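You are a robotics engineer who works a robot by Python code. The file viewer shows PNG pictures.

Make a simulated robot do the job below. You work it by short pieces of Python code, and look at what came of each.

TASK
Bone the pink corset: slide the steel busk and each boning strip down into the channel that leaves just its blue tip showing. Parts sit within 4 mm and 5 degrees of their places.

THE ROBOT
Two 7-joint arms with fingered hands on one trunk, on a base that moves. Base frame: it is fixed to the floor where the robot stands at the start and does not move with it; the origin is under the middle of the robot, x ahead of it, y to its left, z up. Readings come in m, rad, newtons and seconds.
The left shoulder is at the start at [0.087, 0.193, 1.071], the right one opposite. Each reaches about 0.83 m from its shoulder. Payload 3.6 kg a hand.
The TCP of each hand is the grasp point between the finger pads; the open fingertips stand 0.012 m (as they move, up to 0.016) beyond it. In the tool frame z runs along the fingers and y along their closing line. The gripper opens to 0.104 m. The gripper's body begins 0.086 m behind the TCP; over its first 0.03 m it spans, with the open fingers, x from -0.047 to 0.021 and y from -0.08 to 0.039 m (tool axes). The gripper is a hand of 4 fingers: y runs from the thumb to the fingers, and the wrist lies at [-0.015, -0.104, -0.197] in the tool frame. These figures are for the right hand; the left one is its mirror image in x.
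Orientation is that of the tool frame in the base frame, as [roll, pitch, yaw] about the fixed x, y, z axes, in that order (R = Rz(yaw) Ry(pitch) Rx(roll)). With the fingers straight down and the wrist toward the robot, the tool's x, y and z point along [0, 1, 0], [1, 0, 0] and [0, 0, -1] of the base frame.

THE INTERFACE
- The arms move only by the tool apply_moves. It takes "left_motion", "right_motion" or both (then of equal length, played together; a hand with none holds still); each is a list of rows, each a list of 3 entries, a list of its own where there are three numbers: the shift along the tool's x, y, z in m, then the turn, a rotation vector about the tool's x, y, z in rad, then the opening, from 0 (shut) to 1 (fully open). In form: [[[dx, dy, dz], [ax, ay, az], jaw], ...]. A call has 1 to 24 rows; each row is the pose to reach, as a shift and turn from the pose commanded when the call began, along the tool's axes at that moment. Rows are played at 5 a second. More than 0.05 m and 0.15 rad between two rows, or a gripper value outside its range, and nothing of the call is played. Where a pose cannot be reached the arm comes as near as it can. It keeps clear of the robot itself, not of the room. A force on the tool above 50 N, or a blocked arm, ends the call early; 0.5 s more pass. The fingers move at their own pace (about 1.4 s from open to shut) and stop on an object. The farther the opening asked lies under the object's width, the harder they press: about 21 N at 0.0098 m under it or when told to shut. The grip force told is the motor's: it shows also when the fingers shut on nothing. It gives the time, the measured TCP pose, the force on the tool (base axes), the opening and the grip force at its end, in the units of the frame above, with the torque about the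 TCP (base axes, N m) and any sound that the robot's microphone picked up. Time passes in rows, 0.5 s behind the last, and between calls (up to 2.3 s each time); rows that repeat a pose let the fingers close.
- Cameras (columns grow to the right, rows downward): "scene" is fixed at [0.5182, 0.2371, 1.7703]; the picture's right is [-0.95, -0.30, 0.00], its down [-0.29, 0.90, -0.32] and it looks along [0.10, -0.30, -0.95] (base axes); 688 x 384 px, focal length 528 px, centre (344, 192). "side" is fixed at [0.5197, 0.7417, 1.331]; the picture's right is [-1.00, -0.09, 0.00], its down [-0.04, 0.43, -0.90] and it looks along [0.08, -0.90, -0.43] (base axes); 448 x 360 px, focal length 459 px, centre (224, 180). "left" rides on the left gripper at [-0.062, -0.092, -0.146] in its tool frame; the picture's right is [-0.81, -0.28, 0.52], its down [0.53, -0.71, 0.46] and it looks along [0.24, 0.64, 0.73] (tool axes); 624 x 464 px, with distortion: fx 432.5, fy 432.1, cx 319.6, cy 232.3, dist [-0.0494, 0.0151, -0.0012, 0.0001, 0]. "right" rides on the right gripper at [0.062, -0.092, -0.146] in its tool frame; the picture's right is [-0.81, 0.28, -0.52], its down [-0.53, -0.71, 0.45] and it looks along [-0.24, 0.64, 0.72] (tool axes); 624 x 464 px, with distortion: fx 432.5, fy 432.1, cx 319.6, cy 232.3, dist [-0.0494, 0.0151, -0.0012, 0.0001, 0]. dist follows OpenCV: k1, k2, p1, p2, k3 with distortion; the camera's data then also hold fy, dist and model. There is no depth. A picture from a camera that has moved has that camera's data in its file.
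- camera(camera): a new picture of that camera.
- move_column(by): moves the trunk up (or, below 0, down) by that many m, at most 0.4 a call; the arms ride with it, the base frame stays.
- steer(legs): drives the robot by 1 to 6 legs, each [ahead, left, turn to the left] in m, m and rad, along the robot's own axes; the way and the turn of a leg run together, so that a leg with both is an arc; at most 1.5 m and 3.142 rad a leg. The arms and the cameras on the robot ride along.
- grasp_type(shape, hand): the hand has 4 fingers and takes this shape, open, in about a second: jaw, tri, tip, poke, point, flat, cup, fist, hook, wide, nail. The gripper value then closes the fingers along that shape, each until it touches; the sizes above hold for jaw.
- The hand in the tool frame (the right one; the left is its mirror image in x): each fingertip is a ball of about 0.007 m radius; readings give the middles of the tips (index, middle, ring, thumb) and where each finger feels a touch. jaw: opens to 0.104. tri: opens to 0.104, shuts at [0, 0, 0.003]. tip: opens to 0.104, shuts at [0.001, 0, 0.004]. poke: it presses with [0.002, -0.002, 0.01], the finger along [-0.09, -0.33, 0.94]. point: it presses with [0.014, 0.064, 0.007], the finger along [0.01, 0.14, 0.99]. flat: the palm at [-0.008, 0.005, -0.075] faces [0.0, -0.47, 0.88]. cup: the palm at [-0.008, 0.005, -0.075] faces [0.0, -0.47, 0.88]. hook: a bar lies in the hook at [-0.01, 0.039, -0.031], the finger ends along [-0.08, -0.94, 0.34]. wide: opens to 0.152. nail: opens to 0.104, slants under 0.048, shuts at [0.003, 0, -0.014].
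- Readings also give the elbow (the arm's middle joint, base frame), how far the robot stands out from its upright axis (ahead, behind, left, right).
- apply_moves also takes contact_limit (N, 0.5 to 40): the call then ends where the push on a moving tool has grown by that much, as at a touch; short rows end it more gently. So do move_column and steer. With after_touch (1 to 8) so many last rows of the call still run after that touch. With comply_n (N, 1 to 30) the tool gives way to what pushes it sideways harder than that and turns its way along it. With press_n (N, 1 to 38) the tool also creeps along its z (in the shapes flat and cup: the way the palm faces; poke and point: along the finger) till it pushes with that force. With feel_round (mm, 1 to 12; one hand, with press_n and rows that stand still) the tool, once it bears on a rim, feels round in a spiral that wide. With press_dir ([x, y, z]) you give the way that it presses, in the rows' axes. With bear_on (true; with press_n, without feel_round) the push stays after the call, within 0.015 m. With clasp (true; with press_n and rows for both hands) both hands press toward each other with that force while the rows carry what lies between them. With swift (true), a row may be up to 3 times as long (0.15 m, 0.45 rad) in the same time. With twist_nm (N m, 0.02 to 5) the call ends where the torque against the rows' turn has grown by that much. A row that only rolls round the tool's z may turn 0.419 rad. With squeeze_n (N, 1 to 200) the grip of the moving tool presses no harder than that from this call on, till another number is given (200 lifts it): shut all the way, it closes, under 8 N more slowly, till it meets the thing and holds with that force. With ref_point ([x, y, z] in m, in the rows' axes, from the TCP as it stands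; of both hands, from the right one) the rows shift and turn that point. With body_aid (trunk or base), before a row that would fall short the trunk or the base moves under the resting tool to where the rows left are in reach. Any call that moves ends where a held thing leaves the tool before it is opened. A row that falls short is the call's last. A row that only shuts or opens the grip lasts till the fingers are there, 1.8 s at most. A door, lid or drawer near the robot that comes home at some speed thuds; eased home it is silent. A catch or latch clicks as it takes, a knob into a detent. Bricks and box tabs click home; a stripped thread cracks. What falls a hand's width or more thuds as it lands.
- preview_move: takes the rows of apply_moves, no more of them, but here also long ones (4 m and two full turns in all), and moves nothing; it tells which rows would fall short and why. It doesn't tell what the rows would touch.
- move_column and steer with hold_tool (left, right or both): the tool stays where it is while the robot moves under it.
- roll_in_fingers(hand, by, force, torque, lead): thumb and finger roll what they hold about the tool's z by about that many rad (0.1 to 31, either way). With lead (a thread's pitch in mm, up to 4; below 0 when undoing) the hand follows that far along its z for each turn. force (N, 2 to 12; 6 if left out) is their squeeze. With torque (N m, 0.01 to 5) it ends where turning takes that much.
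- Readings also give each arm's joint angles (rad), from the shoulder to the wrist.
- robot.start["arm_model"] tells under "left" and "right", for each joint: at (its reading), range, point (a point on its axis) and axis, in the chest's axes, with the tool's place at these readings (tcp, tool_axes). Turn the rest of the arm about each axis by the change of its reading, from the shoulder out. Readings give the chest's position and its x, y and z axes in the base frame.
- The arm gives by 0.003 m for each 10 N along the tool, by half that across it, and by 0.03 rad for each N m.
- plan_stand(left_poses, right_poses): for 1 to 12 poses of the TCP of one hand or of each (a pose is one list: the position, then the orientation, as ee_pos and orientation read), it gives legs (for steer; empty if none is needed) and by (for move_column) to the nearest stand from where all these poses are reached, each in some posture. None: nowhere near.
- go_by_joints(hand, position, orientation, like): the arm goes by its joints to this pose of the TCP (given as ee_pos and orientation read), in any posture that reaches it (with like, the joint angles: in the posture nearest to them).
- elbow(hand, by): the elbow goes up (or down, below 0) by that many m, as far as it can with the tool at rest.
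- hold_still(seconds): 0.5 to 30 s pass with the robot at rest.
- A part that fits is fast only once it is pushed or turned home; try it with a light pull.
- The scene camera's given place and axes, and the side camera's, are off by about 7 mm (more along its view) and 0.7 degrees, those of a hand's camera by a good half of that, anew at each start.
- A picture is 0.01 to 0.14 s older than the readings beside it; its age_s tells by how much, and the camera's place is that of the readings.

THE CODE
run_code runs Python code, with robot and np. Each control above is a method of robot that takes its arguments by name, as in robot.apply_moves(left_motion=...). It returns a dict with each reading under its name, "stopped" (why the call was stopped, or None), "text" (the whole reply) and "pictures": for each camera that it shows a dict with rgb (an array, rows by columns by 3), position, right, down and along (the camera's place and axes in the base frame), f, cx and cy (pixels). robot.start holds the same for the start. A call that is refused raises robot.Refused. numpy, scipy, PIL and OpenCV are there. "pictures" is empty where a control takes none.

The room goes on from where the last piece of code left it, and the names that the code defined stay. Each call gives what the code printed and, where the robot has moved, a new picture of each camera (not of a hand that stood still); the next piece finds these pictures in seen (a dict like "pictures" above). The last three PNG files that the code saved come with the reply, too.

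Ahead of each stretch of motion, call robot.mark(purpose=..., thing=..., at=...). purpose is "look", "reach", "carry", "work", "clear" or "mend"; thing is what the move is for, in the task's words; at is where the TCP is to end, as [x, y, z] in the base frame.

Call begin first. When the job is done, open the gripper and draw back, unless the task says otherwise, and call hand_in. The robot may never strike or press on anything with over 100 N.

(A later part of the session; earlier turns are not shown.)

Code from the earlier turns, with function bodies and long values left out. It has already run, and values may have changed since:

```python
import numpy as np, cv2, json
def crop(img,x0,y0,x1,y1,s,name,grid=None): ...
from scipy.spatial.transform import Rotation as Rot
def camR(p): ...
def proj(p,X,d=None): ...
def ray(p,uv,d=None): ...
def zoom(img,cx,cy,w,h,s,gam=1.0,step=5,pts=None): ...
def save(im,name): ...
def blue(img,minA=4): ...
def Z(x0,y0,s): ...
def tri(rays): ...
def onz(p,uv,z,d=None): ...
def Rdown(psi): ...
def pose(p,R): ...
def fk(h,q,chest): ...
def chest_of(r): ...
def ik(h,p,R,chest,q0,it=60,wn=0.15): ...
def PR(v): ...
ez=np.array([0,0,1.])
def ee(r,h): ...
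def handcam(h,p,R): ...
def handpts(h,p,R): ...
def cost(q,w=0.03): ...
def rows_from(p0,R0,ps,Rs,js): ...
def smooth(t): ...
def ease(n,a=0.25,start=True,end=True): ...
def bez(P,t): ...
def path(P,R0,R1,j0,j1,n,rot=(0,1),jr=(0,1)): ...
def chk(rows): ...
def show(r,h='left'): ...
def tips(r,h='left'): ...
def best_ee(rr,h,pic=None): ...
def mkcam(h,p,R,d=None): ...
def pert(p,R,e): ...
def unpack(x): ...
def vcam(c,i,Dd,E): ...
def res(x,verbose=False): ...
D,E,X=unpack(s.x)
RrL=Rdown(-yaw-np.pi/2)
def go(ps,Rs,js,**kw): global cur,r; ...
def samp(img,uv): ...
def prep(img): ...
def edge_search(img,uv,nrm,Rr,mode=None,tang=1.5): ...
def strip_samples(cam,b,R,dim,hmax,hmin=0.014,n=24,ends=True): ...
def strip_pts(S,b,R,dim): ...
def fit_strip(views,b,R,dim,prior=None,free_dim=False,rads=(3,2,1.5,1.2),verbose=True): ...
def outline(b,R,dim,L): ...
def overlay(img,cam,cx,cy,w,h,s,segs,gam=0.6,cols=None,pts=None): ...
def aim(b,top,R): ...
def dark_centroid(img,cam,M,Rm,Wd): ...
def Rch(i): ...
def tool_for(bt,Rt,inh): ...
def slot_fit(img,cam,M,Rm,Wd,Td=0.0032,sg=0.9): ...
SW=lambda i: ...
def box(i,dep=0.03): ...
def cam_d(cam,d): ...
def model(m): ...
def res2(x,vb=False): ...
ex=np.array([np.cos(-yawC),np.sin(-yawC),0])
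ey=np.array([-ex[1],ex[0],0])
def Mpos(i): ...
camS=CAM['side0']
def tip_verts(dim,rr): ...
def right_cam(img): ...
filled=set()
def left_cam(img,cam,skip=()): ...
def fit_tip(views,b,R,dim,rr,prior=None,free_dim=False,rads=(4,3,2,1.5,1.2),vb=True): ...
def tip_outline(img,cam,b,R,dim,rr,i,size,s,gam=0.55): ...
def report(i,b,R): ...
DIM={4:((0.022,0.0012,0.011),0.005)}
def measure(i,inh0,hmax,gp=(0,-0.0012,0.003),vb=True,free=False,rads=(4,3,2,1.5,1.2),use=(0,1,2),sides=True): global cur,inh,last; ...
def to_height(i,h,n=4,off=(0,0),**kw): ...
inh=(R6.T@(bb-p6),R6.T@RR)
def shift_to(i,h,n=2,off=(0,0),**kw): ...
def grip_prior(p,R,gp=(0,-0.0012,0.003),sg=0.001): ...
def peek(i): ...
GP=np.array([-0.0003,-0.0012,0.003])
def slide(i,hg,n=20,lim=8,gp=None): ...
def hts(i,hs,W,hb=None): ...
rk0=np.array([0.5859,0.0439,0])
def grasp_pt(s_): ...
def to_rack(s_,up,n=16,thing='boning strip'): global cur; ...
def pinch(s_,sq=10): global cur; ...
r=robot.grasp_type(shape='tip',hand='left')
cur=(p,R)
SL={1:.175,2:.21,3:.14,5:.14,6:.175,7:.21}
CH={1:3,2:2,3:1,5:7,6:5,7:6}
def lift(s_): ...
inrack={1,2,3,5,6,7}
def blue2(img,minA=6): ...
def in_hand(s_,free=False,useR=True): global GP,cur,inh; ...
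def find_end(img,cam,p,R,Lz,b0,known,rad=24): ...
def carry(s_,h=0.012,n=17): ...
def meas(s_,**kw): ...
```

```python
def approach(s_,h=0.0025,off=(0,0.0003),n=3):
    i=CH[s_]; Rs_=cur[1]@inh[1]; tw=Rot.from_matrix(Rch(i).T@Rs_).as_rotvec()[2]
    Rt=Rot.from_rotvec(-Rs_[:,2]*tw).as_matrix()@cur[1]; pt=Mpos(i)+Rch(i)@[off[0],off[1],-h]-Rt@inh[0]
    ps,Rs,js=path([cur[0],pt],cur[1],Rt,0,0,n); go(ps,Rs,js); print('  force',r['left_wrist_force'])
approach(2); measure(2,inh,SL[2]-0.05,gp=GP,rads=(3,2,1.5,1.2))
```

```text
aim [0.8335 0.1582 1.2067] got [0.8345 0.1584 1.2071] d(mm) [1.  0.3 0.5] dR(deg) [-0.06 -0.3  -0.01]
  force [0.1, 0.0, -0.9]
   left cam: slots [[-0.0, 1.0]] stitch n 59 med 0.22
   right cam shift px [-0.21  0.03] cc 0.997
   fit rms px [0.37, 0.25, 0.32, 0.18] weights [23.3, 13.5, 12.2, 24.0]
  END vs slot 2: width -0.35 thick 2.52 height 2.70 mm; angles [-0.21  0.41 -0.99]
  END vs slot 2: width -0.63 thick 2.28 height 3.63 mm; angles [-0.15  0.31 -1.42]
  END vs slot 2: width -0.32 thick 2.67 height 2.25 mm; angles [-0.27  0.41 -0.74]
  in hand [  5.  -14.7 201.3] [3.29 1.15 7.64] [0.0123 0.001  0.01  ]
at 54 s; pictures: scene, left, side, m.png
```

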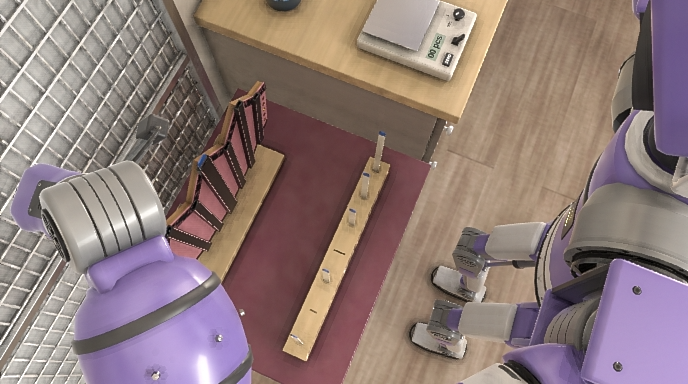

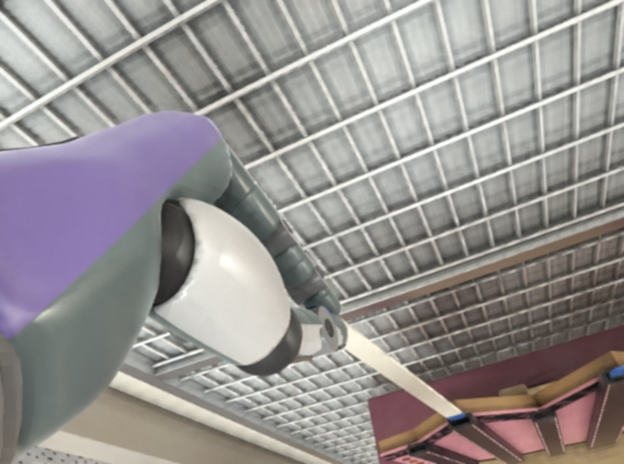

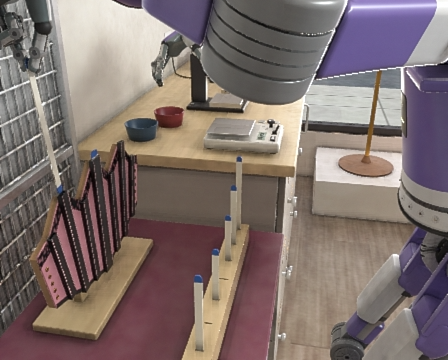

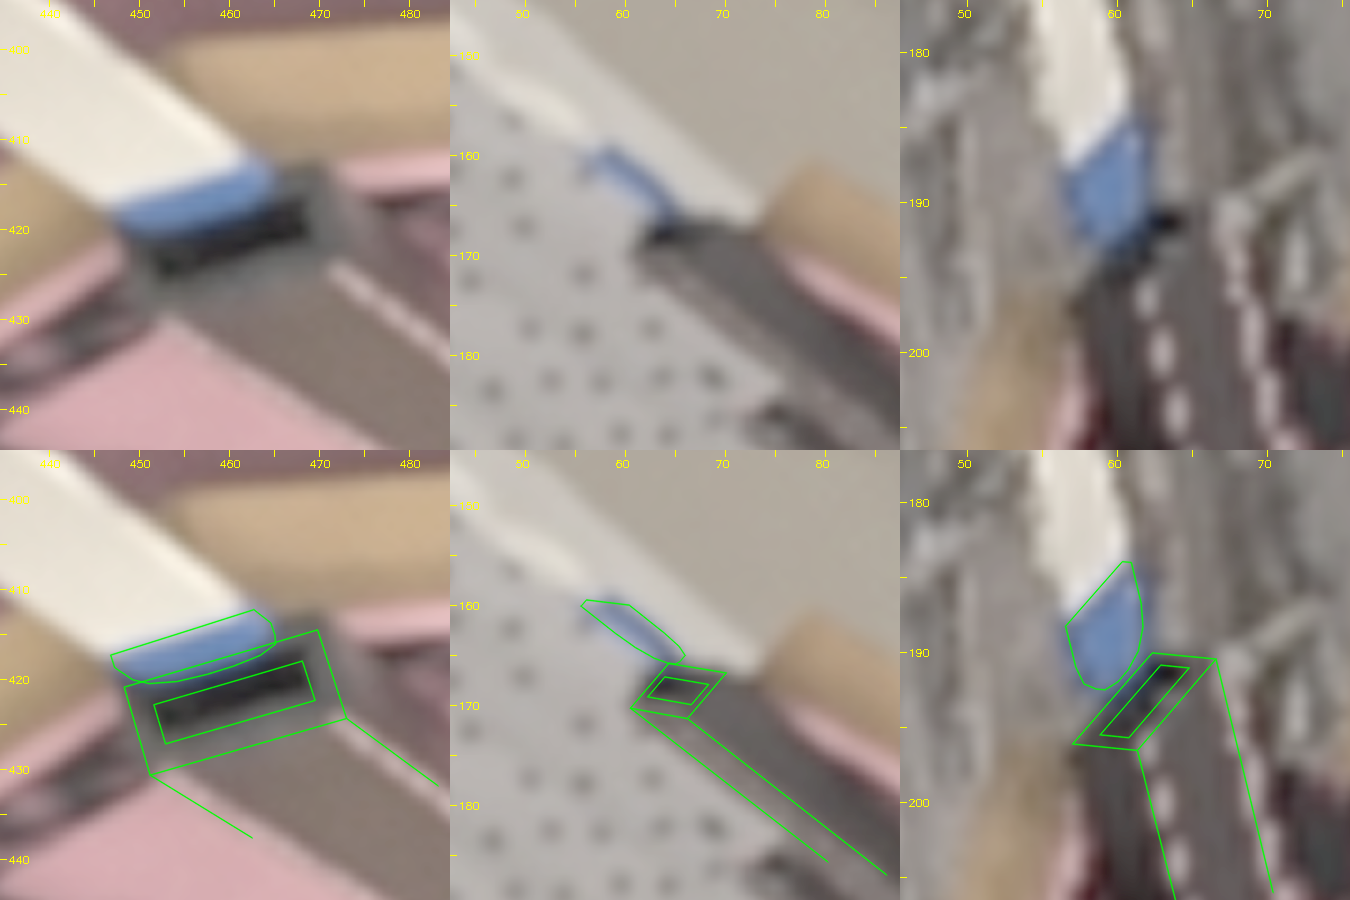

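```python
shift_to(2,0.002,off=(0,0.0004)); measure(2,inh,SL[2]-0.05,gp=GP,rads=(3,2,1.5,1.2))
```

```text
aim [0.8319 0.1589 1.2063] got [0.831  0.159  1.2061] d(mm) [-0.9  0.1 -0.2] dR(deg) [-0.05 -0.05  0.  ]
   left cam: slots [[-0.2, 1.2], [1.5, 0.7]] stitch n 64 med 0.32
   right cam shift px [-0.22  0.05] cc 0.996
   fit rms px [0.34, 0.31, 0.21, 0.17] weights [20.9, 13.6, 13.5, 24.0]
  END vs slot 2: width -0.36 thick -0.16 height 1.59 mm; angles [-0.27  0.37 -1.61]
  END vs slot 2: width -0.42 thick -0.19 height 1.60 mm; angles [-0.26  0.34 -1.7 ]
  END vs slot 2: width -0.36 thick -0.19 height 1.58 mm; angles [-0.27  0.38 -1.1 ]
  in hand [  4.5 -14.5 201.7] [3.26 1.13 7.02] [0.0123 0.001  0.01  ]
at 55 s; pictures: scene, side, m.png
```

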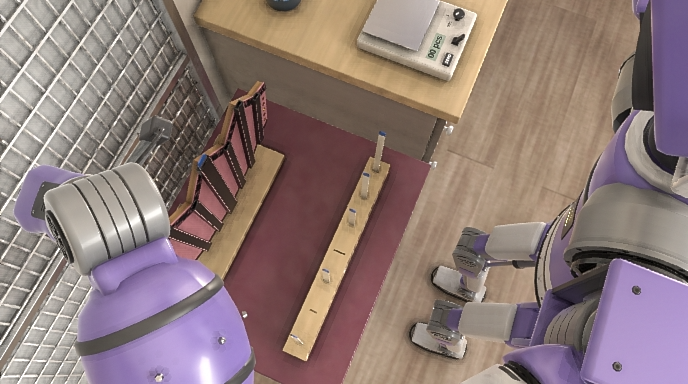

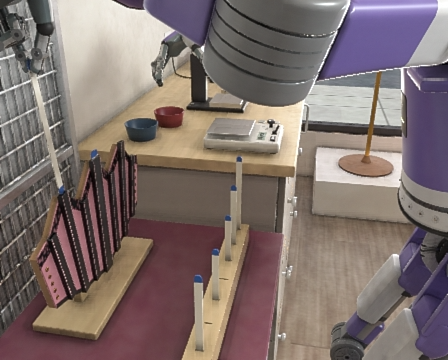

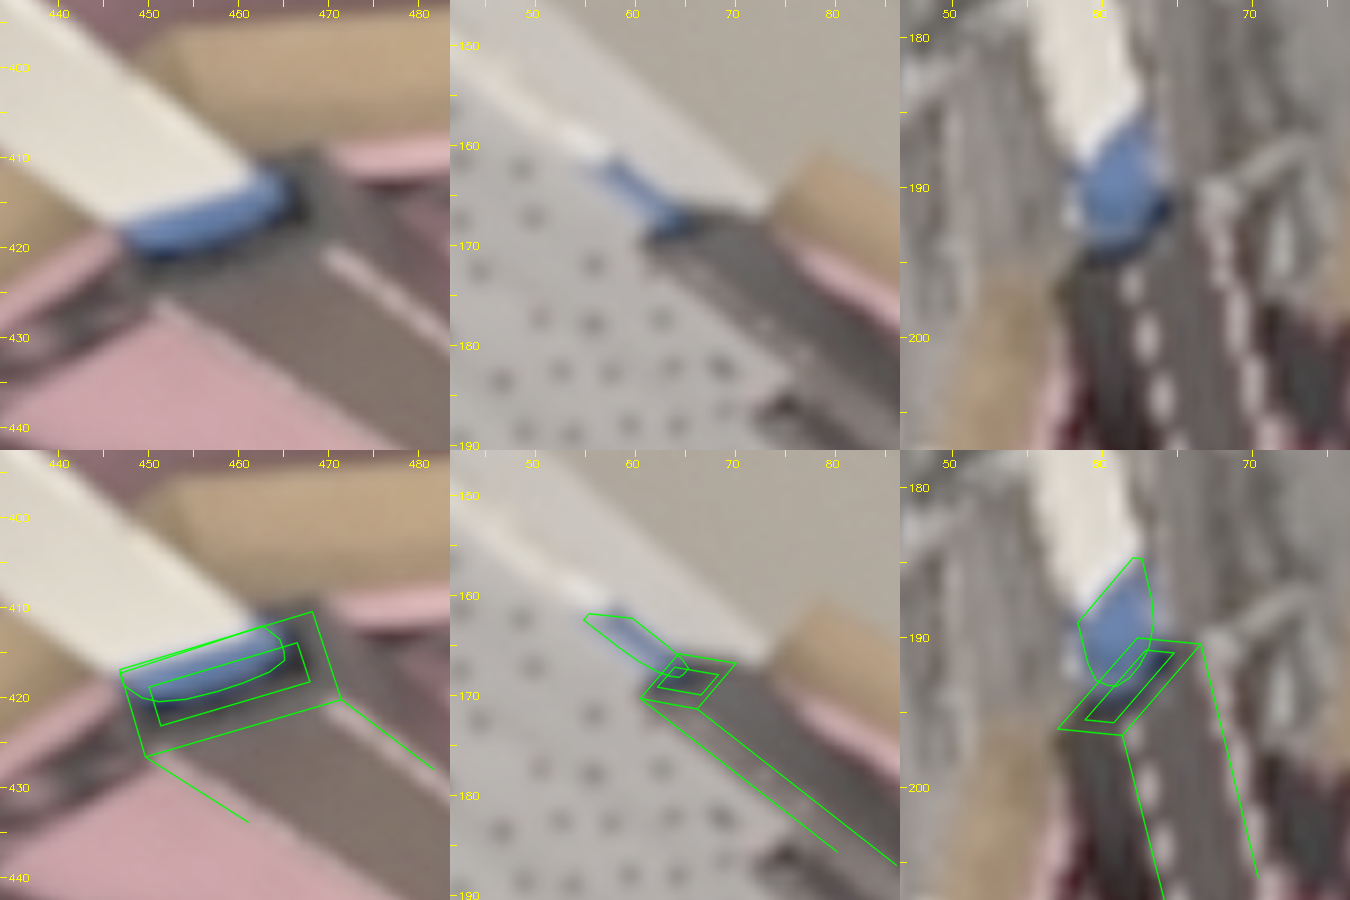

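```python
def enter(s_,off=(0,0.0004),dep=0.017,lim=2.5):
    i=CH[s_]; robot.mark(purpose='work',thing='boning strip',at=(Mpos(i)-Rch(i)[:,2]*0.014).tolist())
    e=cur[0]+cur[1]@inh[0]; Rm=Rch(i); q=Rm.T@(e-Mpos(i)); n=5
    ps=[cur[0]+Rm@np.array([off[0]-q[0],off[1]-q[1],(dep-q[2])*t]) for t in (0.06,0.25,0.5,0.75,1)]
    go(ps,[cur[1]]*n,[0]*n,contact_limit=lim); print('  stopped',r['stopped'],'force',r['left_wrist_force'],r['left_touch']); peek(i)
enter(2)
```

```text
aim [0.8313 0.1572 1.1877] got [0.8308 0.1569 1.1874] d(mm) [-0.5 -0.3 -0.4] dR(deg) [0.03 0.08 0.01]
  stopped None force [0.0, -0.3, 0.0] [[-0.0003, -0.0031, 0.0031], None, None, [-0.0017, -0.0048, 0.0028]]
at 56 s; pictures: scene, left, side, m.png
```

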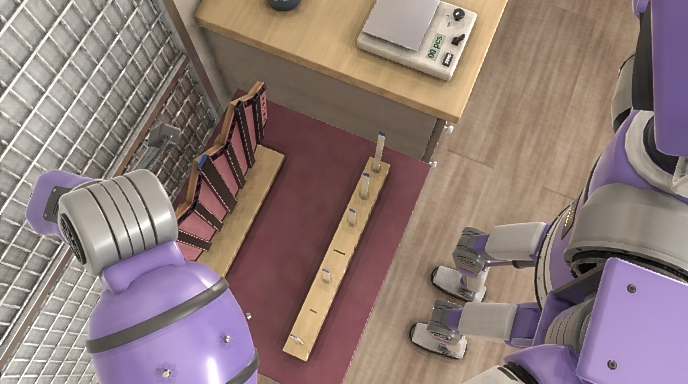

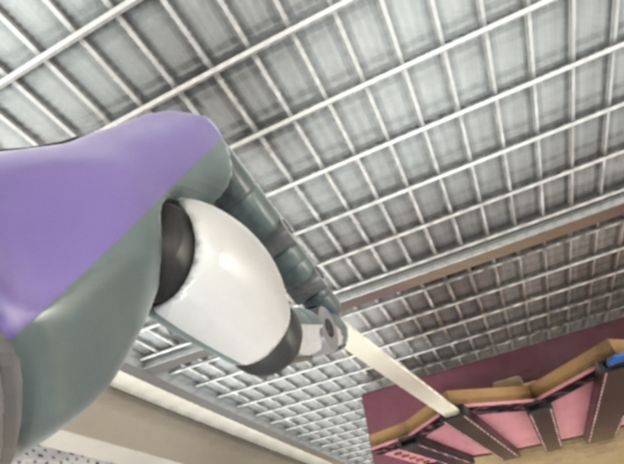

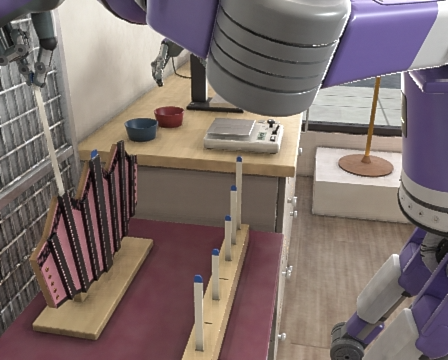

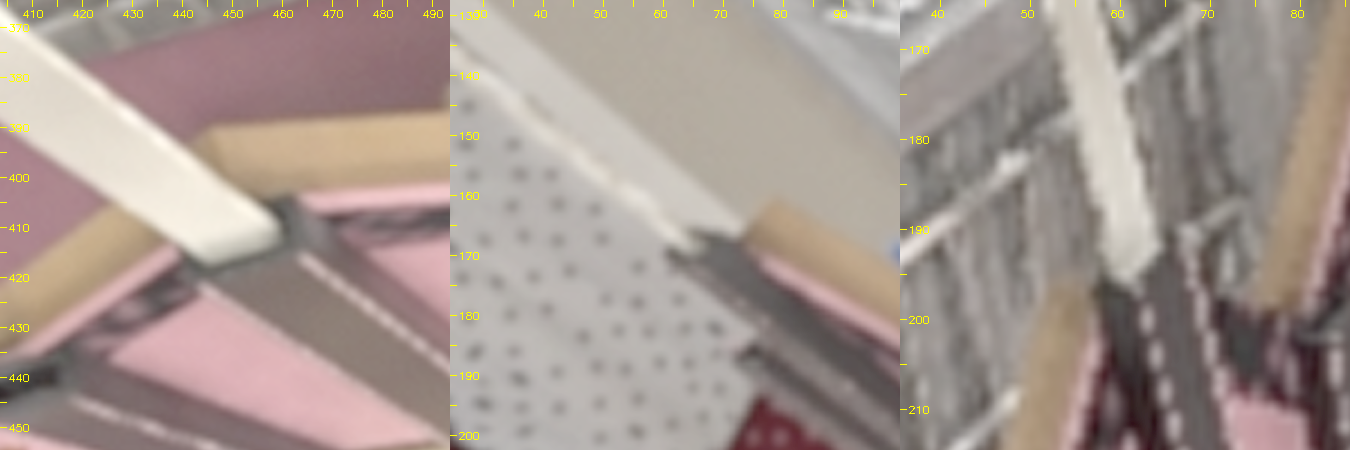

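```python
def finish(s_,hg=0.0098,n=18):
    global cur
    i=CH[s_]; cur=best_ee(r,'left',robot.camera(camera='left')['pictures']['left'])
    slide(i,hg,n=n,lim=6); print('  stopped',r['stopped'],'force',r['left_wrist_force'],r['left_touch'])
    if r['stopped'] is None:
        robot.mark(purpose='clear',thing='boning strip',at=cur[0].tolist())
        go([cur[0]],[cur[1]],[0.25]); print('  width',r['left_width'],[l for l in r['text'].split('\n') if 'sound' in l or 'hear' in l])
    peek(i)
def stick(i):
    pics={c:robot.camera(camera=c)['pictures'][c] for c in ('right','side')}
    Rup=Rch(i)@np.diag([-1,1,-1]); dim=(0.022 if i==4 else 0.012,0.0018,0.011)
    vs=[(right_cam(pics['right']['rgb']),pics['right']['rgb'],{}),(camS,pics['side']['rgb'],dict(rs=.7))]
    M=Mpos(i); Rm=Rch(i)
    pr=lambda b,R_:np.tile(np.r_[Rot.from_matrix(Rup.T@R_).as_rotvec()/.02,(Rm.T@(b-M))[:2]/.003],20)
    bb,RR,dd=fit_tip(vs,M-Rm[:,2]*.015,Rup,dim,.005,pr,rads=(3,2,1.5,1.2)); print('  channel',i,'top stands out',np.round(Rm.T@(bb-M)*[1000,1000,-1000],1))
finish(2); stick(2)
```

```text
aim [0.8296 0.1382 1.0166] got [0.8293 0.1383 1.0169] d(mm) [-0.3  0.1  0.3] dR(deg) [-0.04  0.06  0.01]
  stopped None force [-1.3, -2.5, 1.1] [[-0.0009, -0.0034, 0.0034], None, None, [-0.0011, -0.0048, 0.0028]]
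aim [0.8296 0.1382 1.0166] got [0.83   0.1391 1.0163] d(mm) [ 0.4  0.8 -0.4] dR(deg) [ 0.    0.05 -0.04]
  width 0.0265 []
   right cam shift px [-0.29  0.06] cc 0.996
   fit rms px [0.2, 0.29] weights [16.8, 14.7]
  channel 2 top stands out [ 0.1 -0.4 15.2]
at 65 s; pictures: scene, left, side, m.png
```

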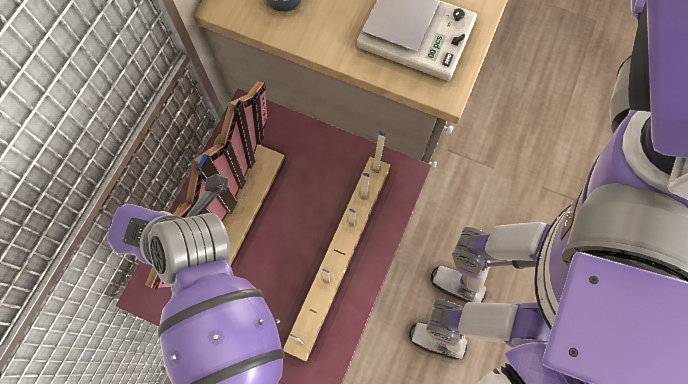

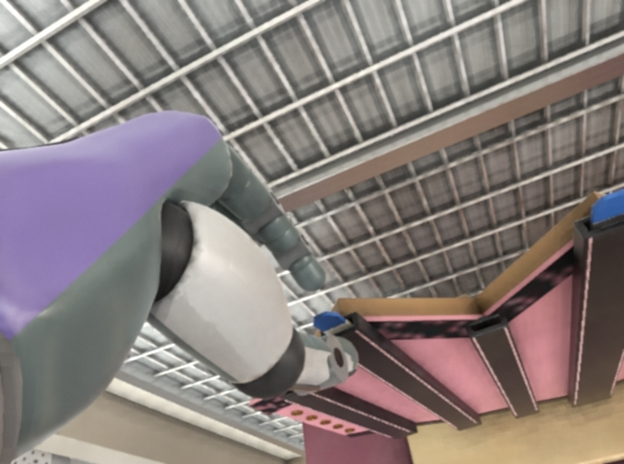

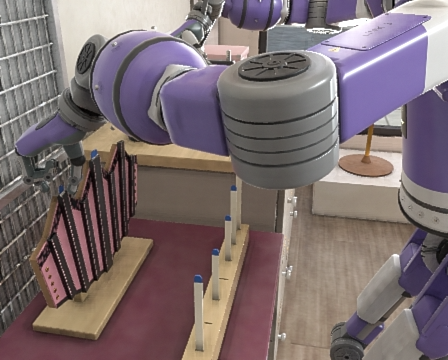

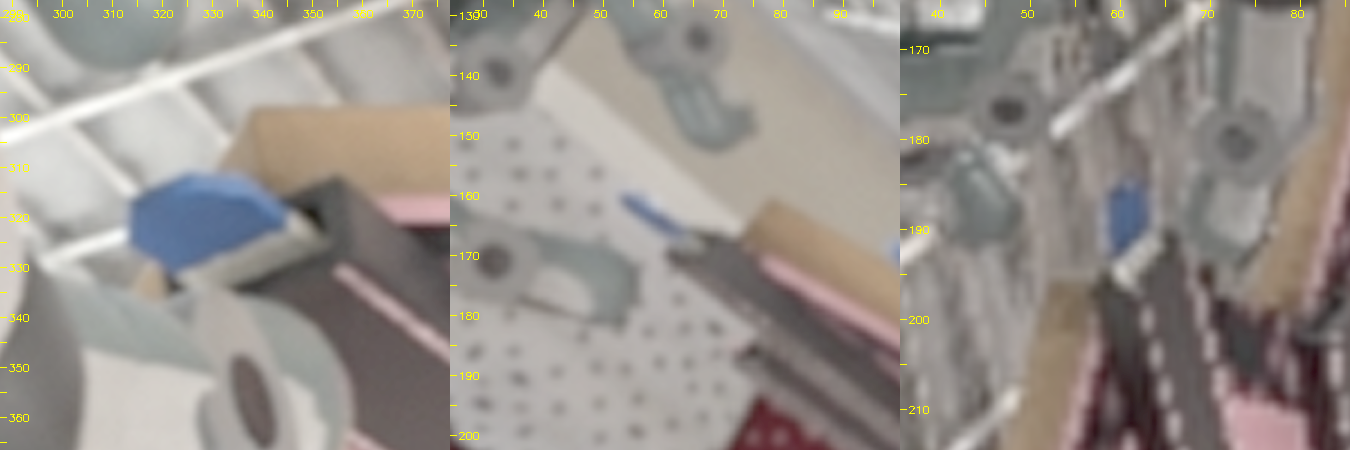

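```python
filled.add(2)
def grasp_pt(s_):
    T=X['T%d'%s_]; return rk0+ex*((T-rk0)@ex+0.0005)+ey*(0.0601*(4-s_)-0.0025)+ez*(T[2]-0.0015)
def pinch(s_,sq=12):
    global cur
    pic=robot.camera(camera='left')['pictures']['left']
    p,R=best_ee(r,'left',pic); cam=mkcam('left',p,R,D['left']); T=X['T%d'%s_]; u=proj(cam,T)[0]
    bl=min(blue(pic['rgb'],20),key=lambda b:np.hypot(b[0]-u[0],b[1]-u[1])); q=onz(cam,bl[:2],T[2])-T
    print('tip seen off by (mm, across rack / along rack)',np.round([q@ex*1000,q@ey*1000],1))
    assert np.linalg.norm(q)<0.004
    g=grasp_pt(s_)+ex*(q@ex+0.0005)*0.7+ey*(q@ey+0.001)*0.5; cur=(p,R)
    robot.mark(purpose='reach',thing='boning strip',at=g.tolist())
    ps,Rs,js=path([p,g+[0,0,0.02],g],R,RrL,0.3,0.2,4)
    go(ps+[g],Rs+[RrL],js+[0.0],squeeze_n=sq); show(r)
    pic=robot.camera(camera='left')['pictures']['left']; save(zoom(pic['rgb'],370,335,200,140,4,0.7),'a.png')
to_rack(7,-Rch(2)[:,2],n=19); pinch(7)
```

```text
(np.float64(0.0338), np.float64(0.109))
every row is in reach
aim [ 0.5694 -0.1382  0.989 ] got [ 0.5691 -0.1394  0.9889] d(mm) [-0.2 -1.3 -0.1] dR(deg) [0.03 0.27 0.12]
t 69.7 stopped None
   left_ee_pos [0.5695, -0.1395, 0.9894]
   left_orientation [-3.141, 0.004, -0.097]
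   left_wrist_force [-0.7, 0.6, 0.3]
   left_moment [0.03, -0.01, -0.01]
   left_width 0.0296
   left_grip_force 0.1
   left_shape tip
   left_fingertips [[-0.0002, 0.0227, 0.0037], [0.0093, -0.004, -0.0466], [0.0255, -0.0071, -0.0554], [-0.0001, -0.0234, 0.0032]]
   left_joint angles [1.506, 0.499, -1.51, 2.004, 1.326, -0.958, -0.091]
   left_elbow [0.5717, 0.2496, 1.1849]
tip seen off by (mm, across rack / along rack) [-1.8 -0.9]
aim [ 0.5685 -0.138   0.954 ] got [ 0.5688 -0.1379  0.9543] d(mm) [0.3 0.1 0.3] dR(deg) [ 0.16 -0.18  0.15]
t 72.5 stopped None
   left_ee_pos [0.569, -0.1377, 0.9543]
   left_orientation [-3.138, -0.002, -0.097]
   left_wrist_force [0.0, -0.3, -0.1]
   left_moment [-0.03, -0.01, 0.01]
   left_width 0.0003
   left_grip_force 11.7
   left_shape tip
   left_fingertips [[-0.0013, 0.005, 0.0033], [0.0079, -0.0034, -0.0533], [0.0249, -0.0066, -0.0594], [-0.0004, -0.0066, 0.0018]]
   left_touch [[-0.0007, 0.0005, 0.0045], None, None, [0.0002, -0.0011, 0.002]]
   left_joint angles [1.443, 0.497, -1.546, 1.972, 1.253, -0.915, -0.115]
   left_elbow [0.5692, 0.2488, 1.1678]
at 73 s; pictures: scene, left, side, a.png
```

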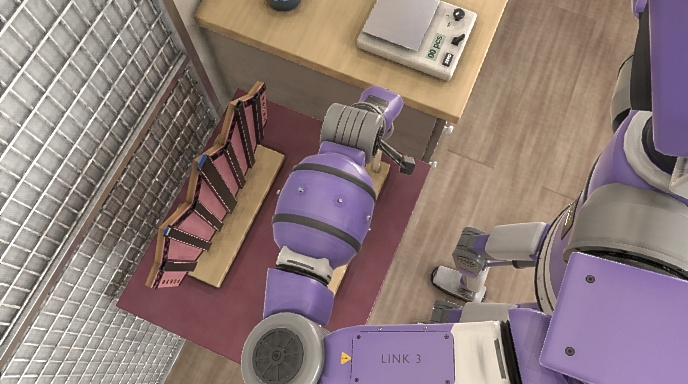

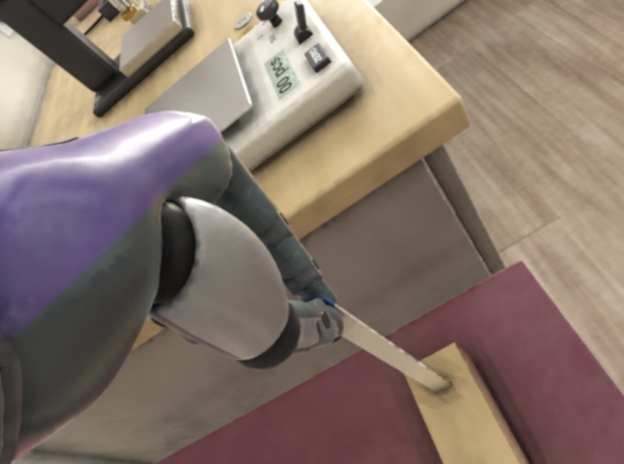

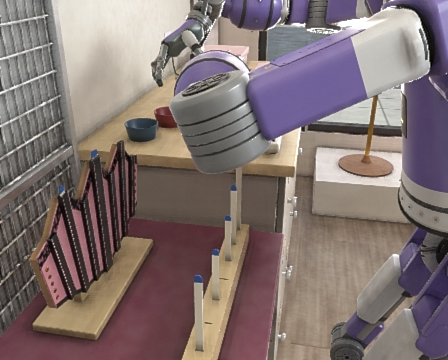

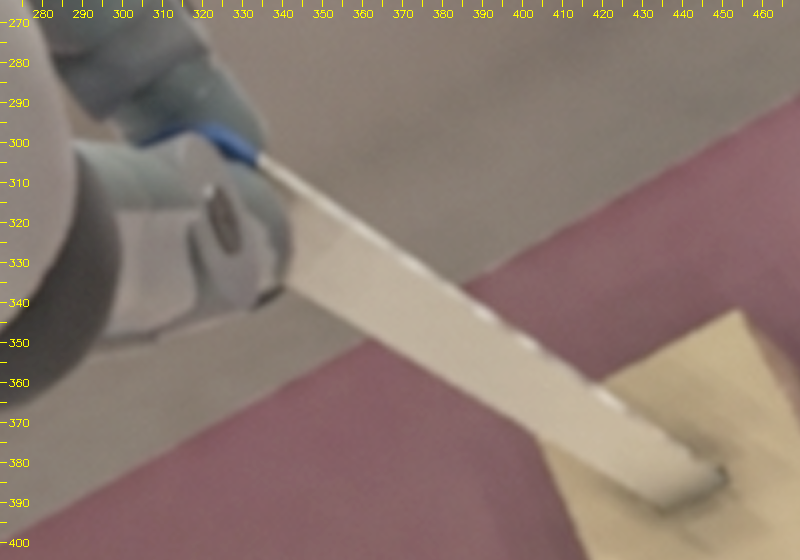

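```python
def gp_now():
    ft=np.array(r['left_fingertips']); t=[np.array(x) for x in (r['left_touch'][0],r['left_touch'][3]) if x is not None]
    g=np.mean([ft[0],ft[3]]+t,0); return np.array([0.5*g[0]-0.0003,g[1],0.003])
def in_hand(s_,free=False,useR=True):
    global inh,cur,GP
    pics={c:robot.camera(camera=c)['pictures'][c] for c in ('left','right','side')}
    p,R=best_ee(r,'left',pics['left']); cam=mkcam('left',p,R,D['left']); dim,rr=DIM[0]
    GP=gp_now(); Lz=SL[s_]-0.009
    b0=find_end(pics['left']['rgb'],cam,p,R,Lz,p+R@[0,-0.06*Lz,Lz],[X['T%d'%k] for k in inrack if k!=s_],rad=28)
    gp=grip_prior(p,R,GP); pr=lambda b,RR:np.r_[gp(b,RR),np.tile(((b-p)@RR[:,2]-Lz)/0.004,10)]
    cR_=right_cam(pics['right']['rgb'])
    vs=[(cam,pics['left']['rgb'],dict(hmax=Lz-0.04))]
    bb,RR,dd=fit_tip(vs,b0,aim(b0,p+R@GP,R@Rot.from_rotvec([0,0,.08]).as_matrix()),dim,rr,pr)
    inh=(R.T@(bb-p),R.T@RR); cur=(p,R)
    print('  in hand',np.round(inh[0]*1000,1),np.round(np.degrees(Rot.from_matrix(inh[1]).as_rotvec()),2),dd,'GP',GP)
    o=[]
    for cm,im,sz,s2 in ((cam,pics['left']['rgb'],45,10),(cR_,pics['right']['rgb'],45,10),(camS,pics['side']['rgb'],30,15)): o.append(tip_outline(im,cm,bb,RR,dd,rr,0,sz,s2))
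    save(np.hstack(o),'m.png')
lift(7); in_hand(7); inrack.discard(7)
```

```text
aim [ 0.5685 -0.138   1.014 ] got [ 0.5686 -0.1374  1.0156] d(mm) [0.1 0.6 1.6] dR(deg) [ 0.19 -0.14  0.17]
t 74.1 stopped None
   left_ee_pos [0.5693, -0.1371, 1.0165]
   left_orientation [-3.138, -0.002, -0.095]
   left_wrist_force [-0.3, -0.1, -0.1]
   left_moment [0.03, 0.02, 0.01]
   left_width 0.0003
   left_grip_force 12.0
   left_shape tip
   left_fingertips [[-0.0016, 0.0053, 0.0039], [0.0074, -0.0028, -0.0576], [0.0252, -0.0043, -0.0657], [-0.0004, -0.0066, 0.0018]]
   left_touch [[-0.0009, 0.0016, 0.0036], None, None, [-0.0007, -0.001, 0.0031]]
   left_joint angles [1.557, 0.504, -1.48, 2.04, 1.363, -0.998, -0.059]
   left_elbow [0.5769, 0.2512, 1.1995]
  blob [470.4 416.6] score 8 expected [459.6 410.2]
   right cam shift px [-0.3  -0.01] cc 0.996
   fit rms px [0.43, 0.17] weights [27.2, 22.7]
  in hand [ -5.  -19.9 201. ] [ 5.59 -1.37  9.57] [0.0123 0.001  0.01  ] GP [-0.0008 -0.0002  0.003 ]
at 74 s; pictures: scene, left, side, m.png
```

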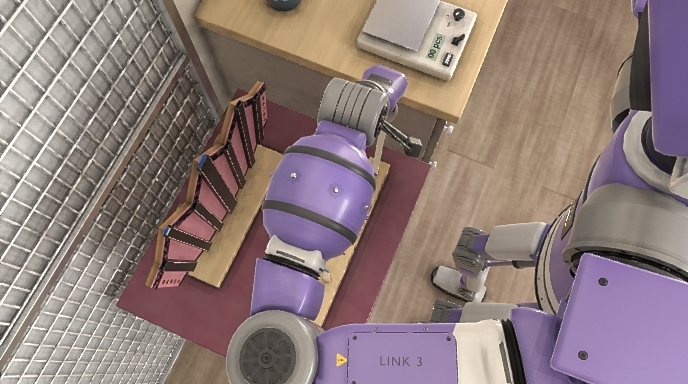

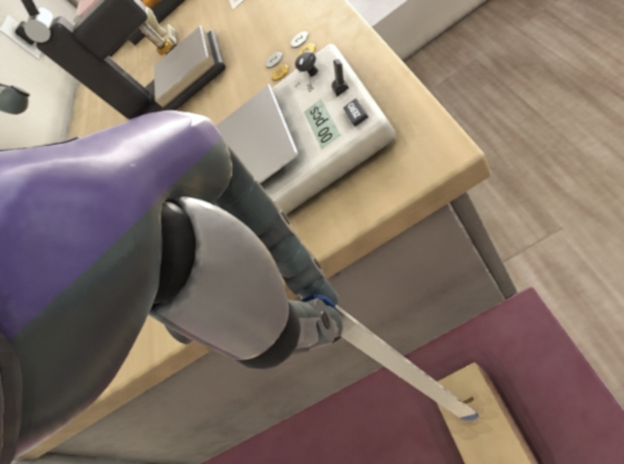

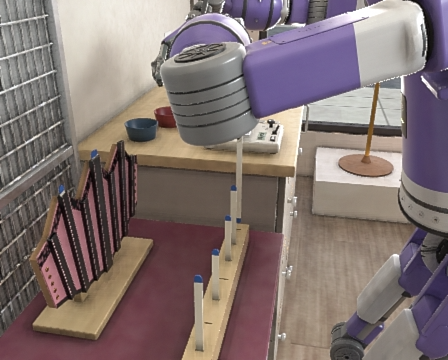

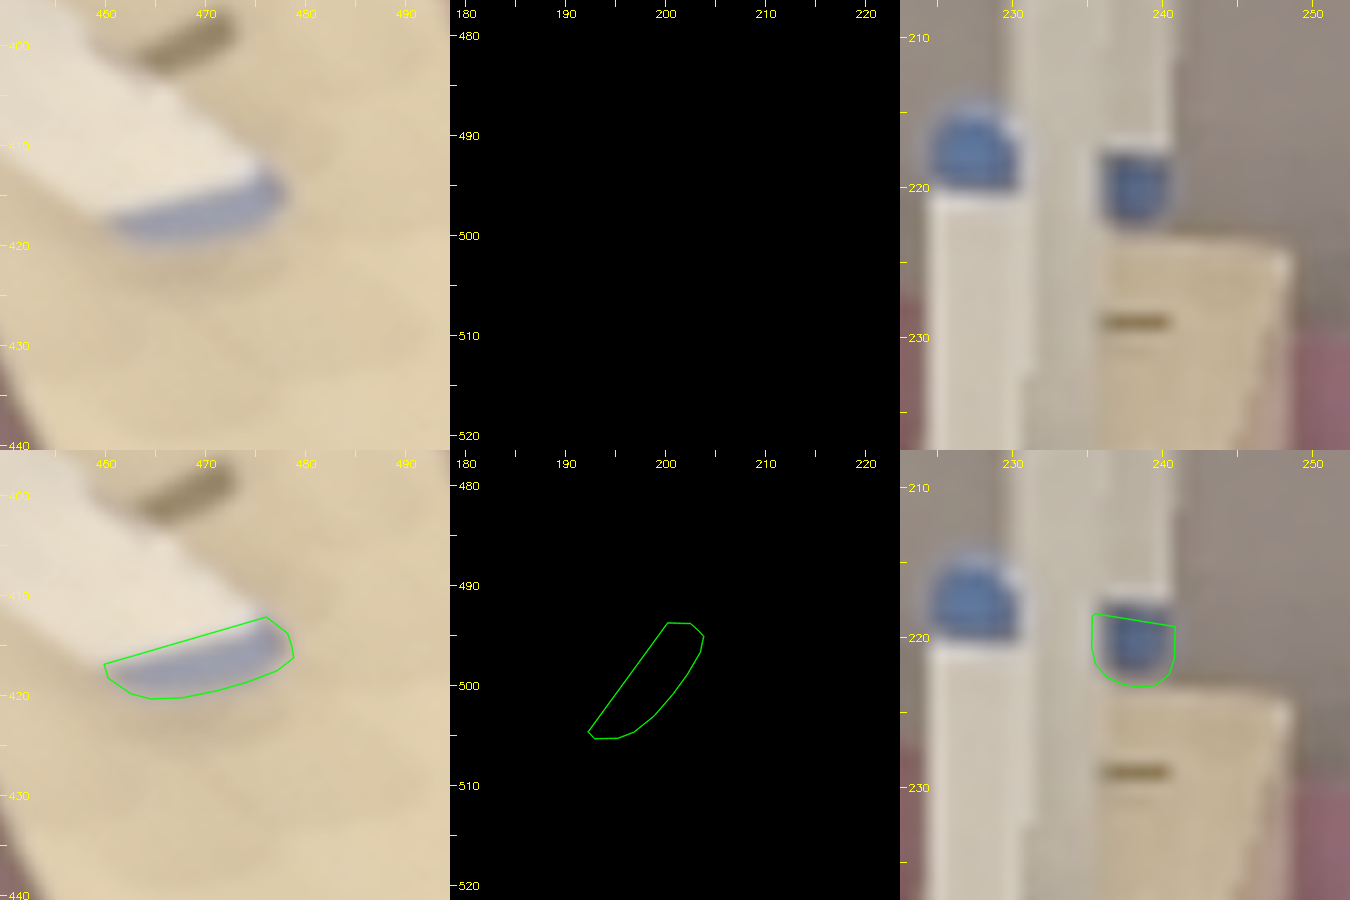

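```python
carry(7,h=0.007,n=21); meas(7)
```

```text
end path (ahead of slot, side, height mm) [[-63.0, -7.0, -1.0], [-45.0, -4.0, 5.0], [-29.0, -2.0, 8.0], [-16.0, -1.0, 8.0], [-7.0, -1.0, 8.0], [-2.0, -1.0, 7.0], [0.0, -1.0, 7.0]]
(np.float64(0.0221), np.float64(0.127))
every row is in reach
aim [ 0.801  -0.1181  1.2114] got [ 0.802  -0.1178  1.2106] d(mm) [ 1.   0.3 -0.9] dR(deg) [-0.3  -0.06 -0.32]
t 78.6 stopped None
   left_ee_pos [0.8023, -0.1176, 1.2112]
   left_orientation [3.022, -0.13, 1.636]
   left_wrist_force [-0.4, 0.2, 0.5]
   left_moment [-0.02, 0.03, 0.02]
   left_width 0.0004
   left_grip_force 12.2
   left_shape tip
   left_fingertips [[-0.0016, 0.0053, 0.0039], [0.0074, -0.0028, -0.0576], [0.0252, -0.0043, -0.0657], [-0.0008, -0.006, 0.0019]]
   left_touch [[-0.0018, 0.0009, 0.0032], None, None, [-0.0023, -0.0013, 0.0029]]
   left_joint angles [2.021, 0.131, -1.433, 1.403, 0.935, -1.724, 1.271]
   left_elbow [0.5981, 0.1357, 1.3345]
  blob [474.4 417.8] score 58 expected [470.8 417.5]
   left cam: slots [[-0.0, 0.4]] stitch n 44 med 0.39
   right cam shift px [-0.4   0.05] cc 0.996
   fit rms px [0.35, 0.35, 0.44, 0.13] weights [21.1, 19.1, 10.7, 24.0]
  END vs slot 6: width -3.73 thick -0.39 height 7.08 mm; angles [ 0.49 -0.96 -2.29]
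  END vs slot 6: width -4.09 thick -0.69 height 7.77 mm; angles [ 0.57 -1.08 -1.94]
  END vs slot 6: width -3.61 thick -0.13 height 6.28 mm; angles [ 0.4  -0.93 -2.11]
  in hand [ -7.8 -21.8 199.5] [ 6.27 -1.89  6.94] [0.0123 0.001  0.01  ]
at 79 s; pictures: scene, left, side, m.png
```

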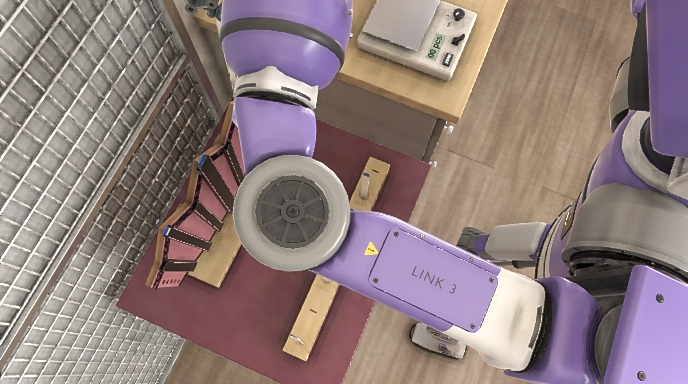

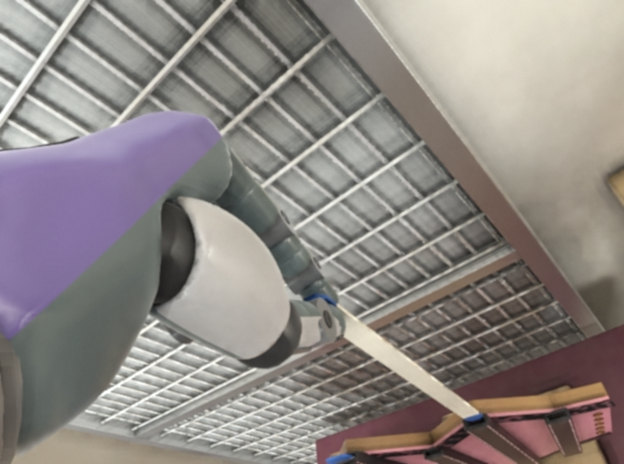

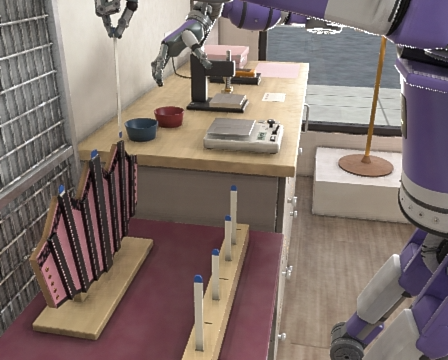

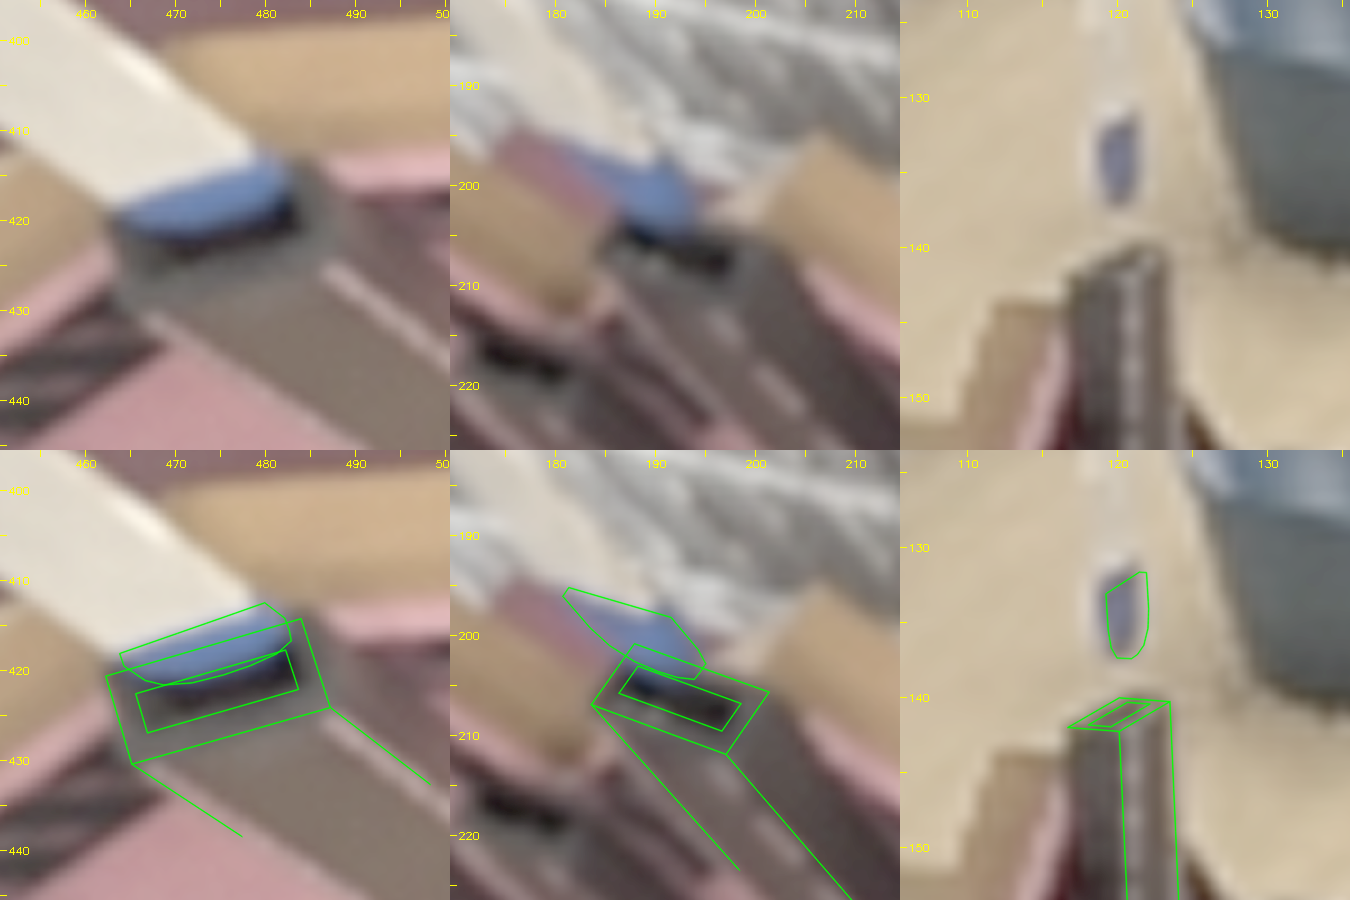

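```python
shift_to(6,0.002,off=(0,0.0003)); measure(6,inh,SL[7]-0.05,gp=GP,rads=(3,2,1.5,1.2))
```

```text
aim [ 0.803  -0.1135  1.2058] got [ 0.8023 -0.1142  1.2049] d(mm) [-0.7 -0.6 -0.9] dR(deg) [-0.04  0.01 -0.05]
   left cam: slots [[-0.3, 0.7]] stitch n 44 med 0.4
   right cam shift px [-0.27  0.01] cc 0.997
   fit rms px [0.32, 0.33, 0.43, 0.09] weights [21.8, 17.3, 9.9, 23.4]
  END vs slot 6: width -0.18 thick 0.65 height 0.95 mm; angles [ 0.22 -0.81 -2.72]
  END vs slot 6: width -0.38 thick 0.44 height 1.47 mm; angles [ 0.28 -0.88 -2.85]
  END vs slot 6: width -0.13 thick 0.80 height 0.68 mm; angles [ 0.15 -0.8  -2.31]
  in hand [ -7.1 -20.8 199.9] [ 6.01 -1.72  6.46] [0.0123 0.001  0.01  ]
at 79 s; pictures: scene, left, side, m.png
```

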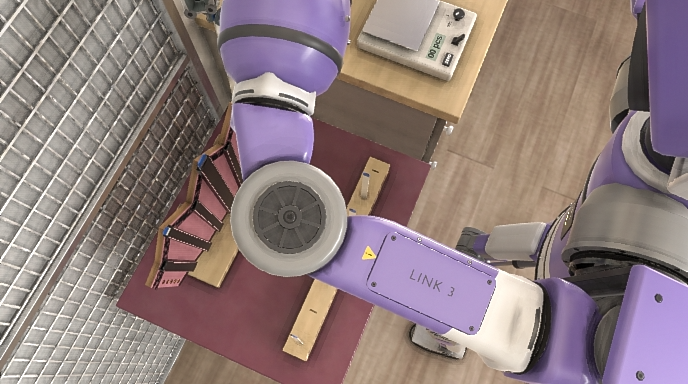

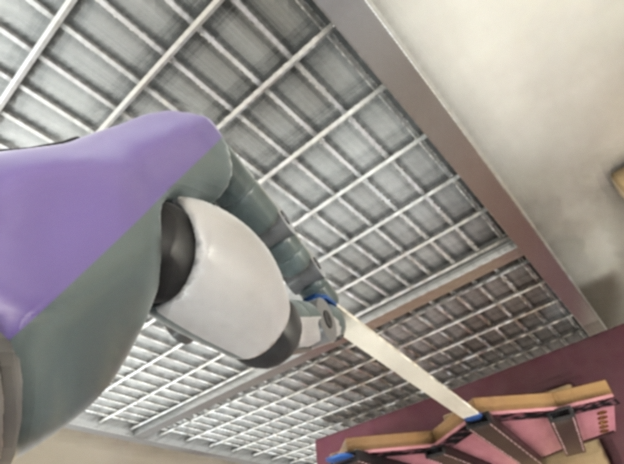

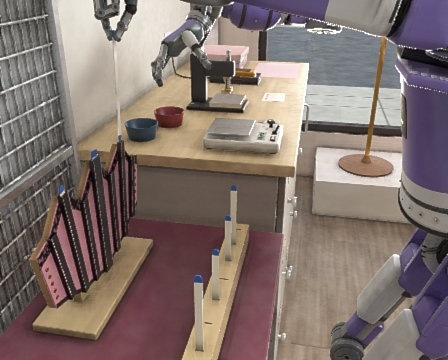

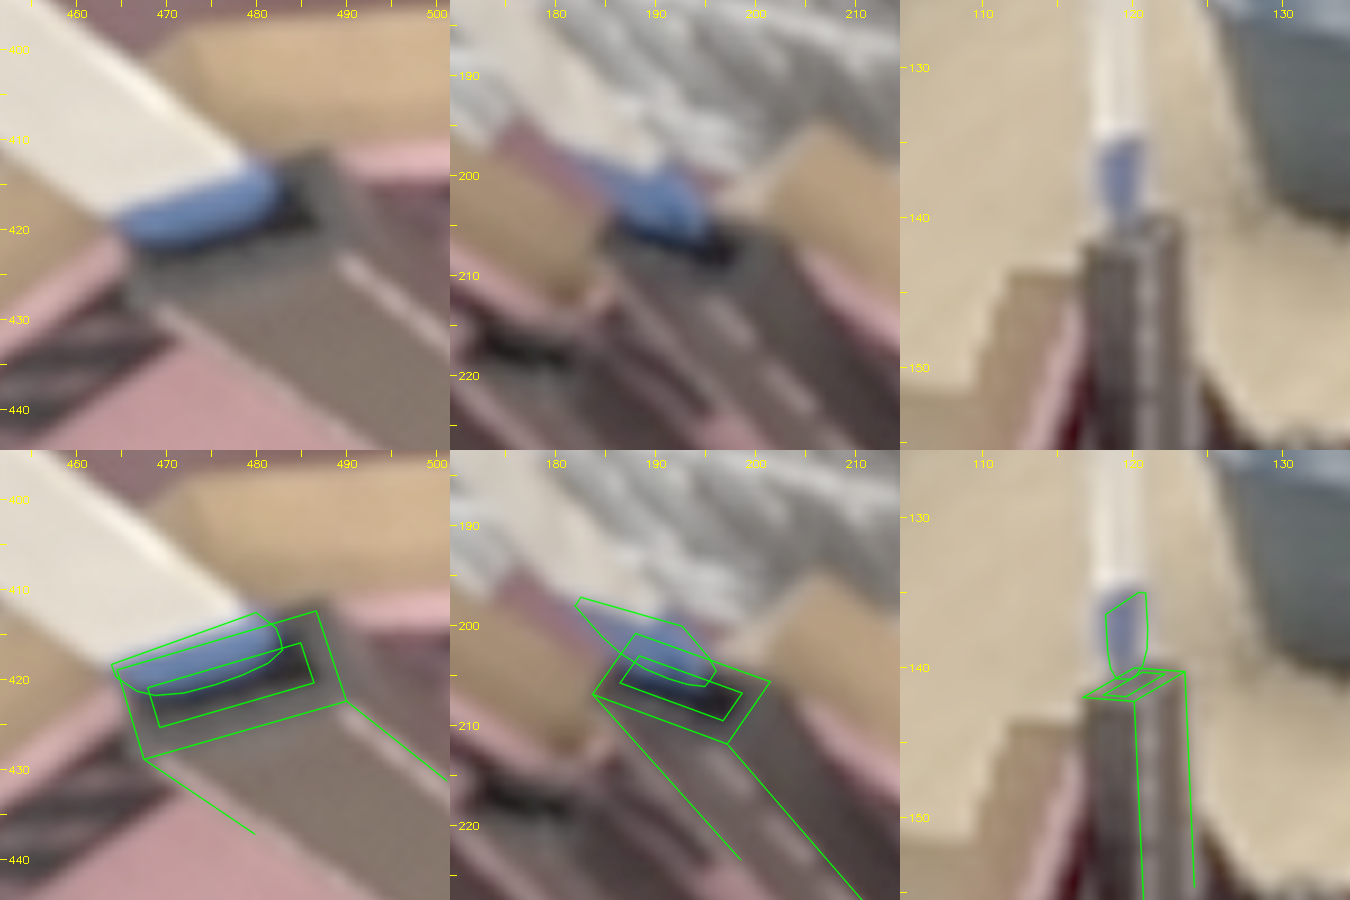

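```python
enter(7,off=(0,0.0003))
```

```text
aim [ 0.8022 -0.1119  1.187 ] got [ 0.8025 -0.1106  1.1863] d(mm) [ 0.3  1.3 -0.7] dR(deg) [0.01 0.03 0.08]
  stopped None force [0.1, 0.1, -0.5] [[-0.0019, 0.0008, 0.0025], None, None, [-0.0016, -0.0011, 0.0032]]
at 81 s; pictures: scene, left, side, m.png
```

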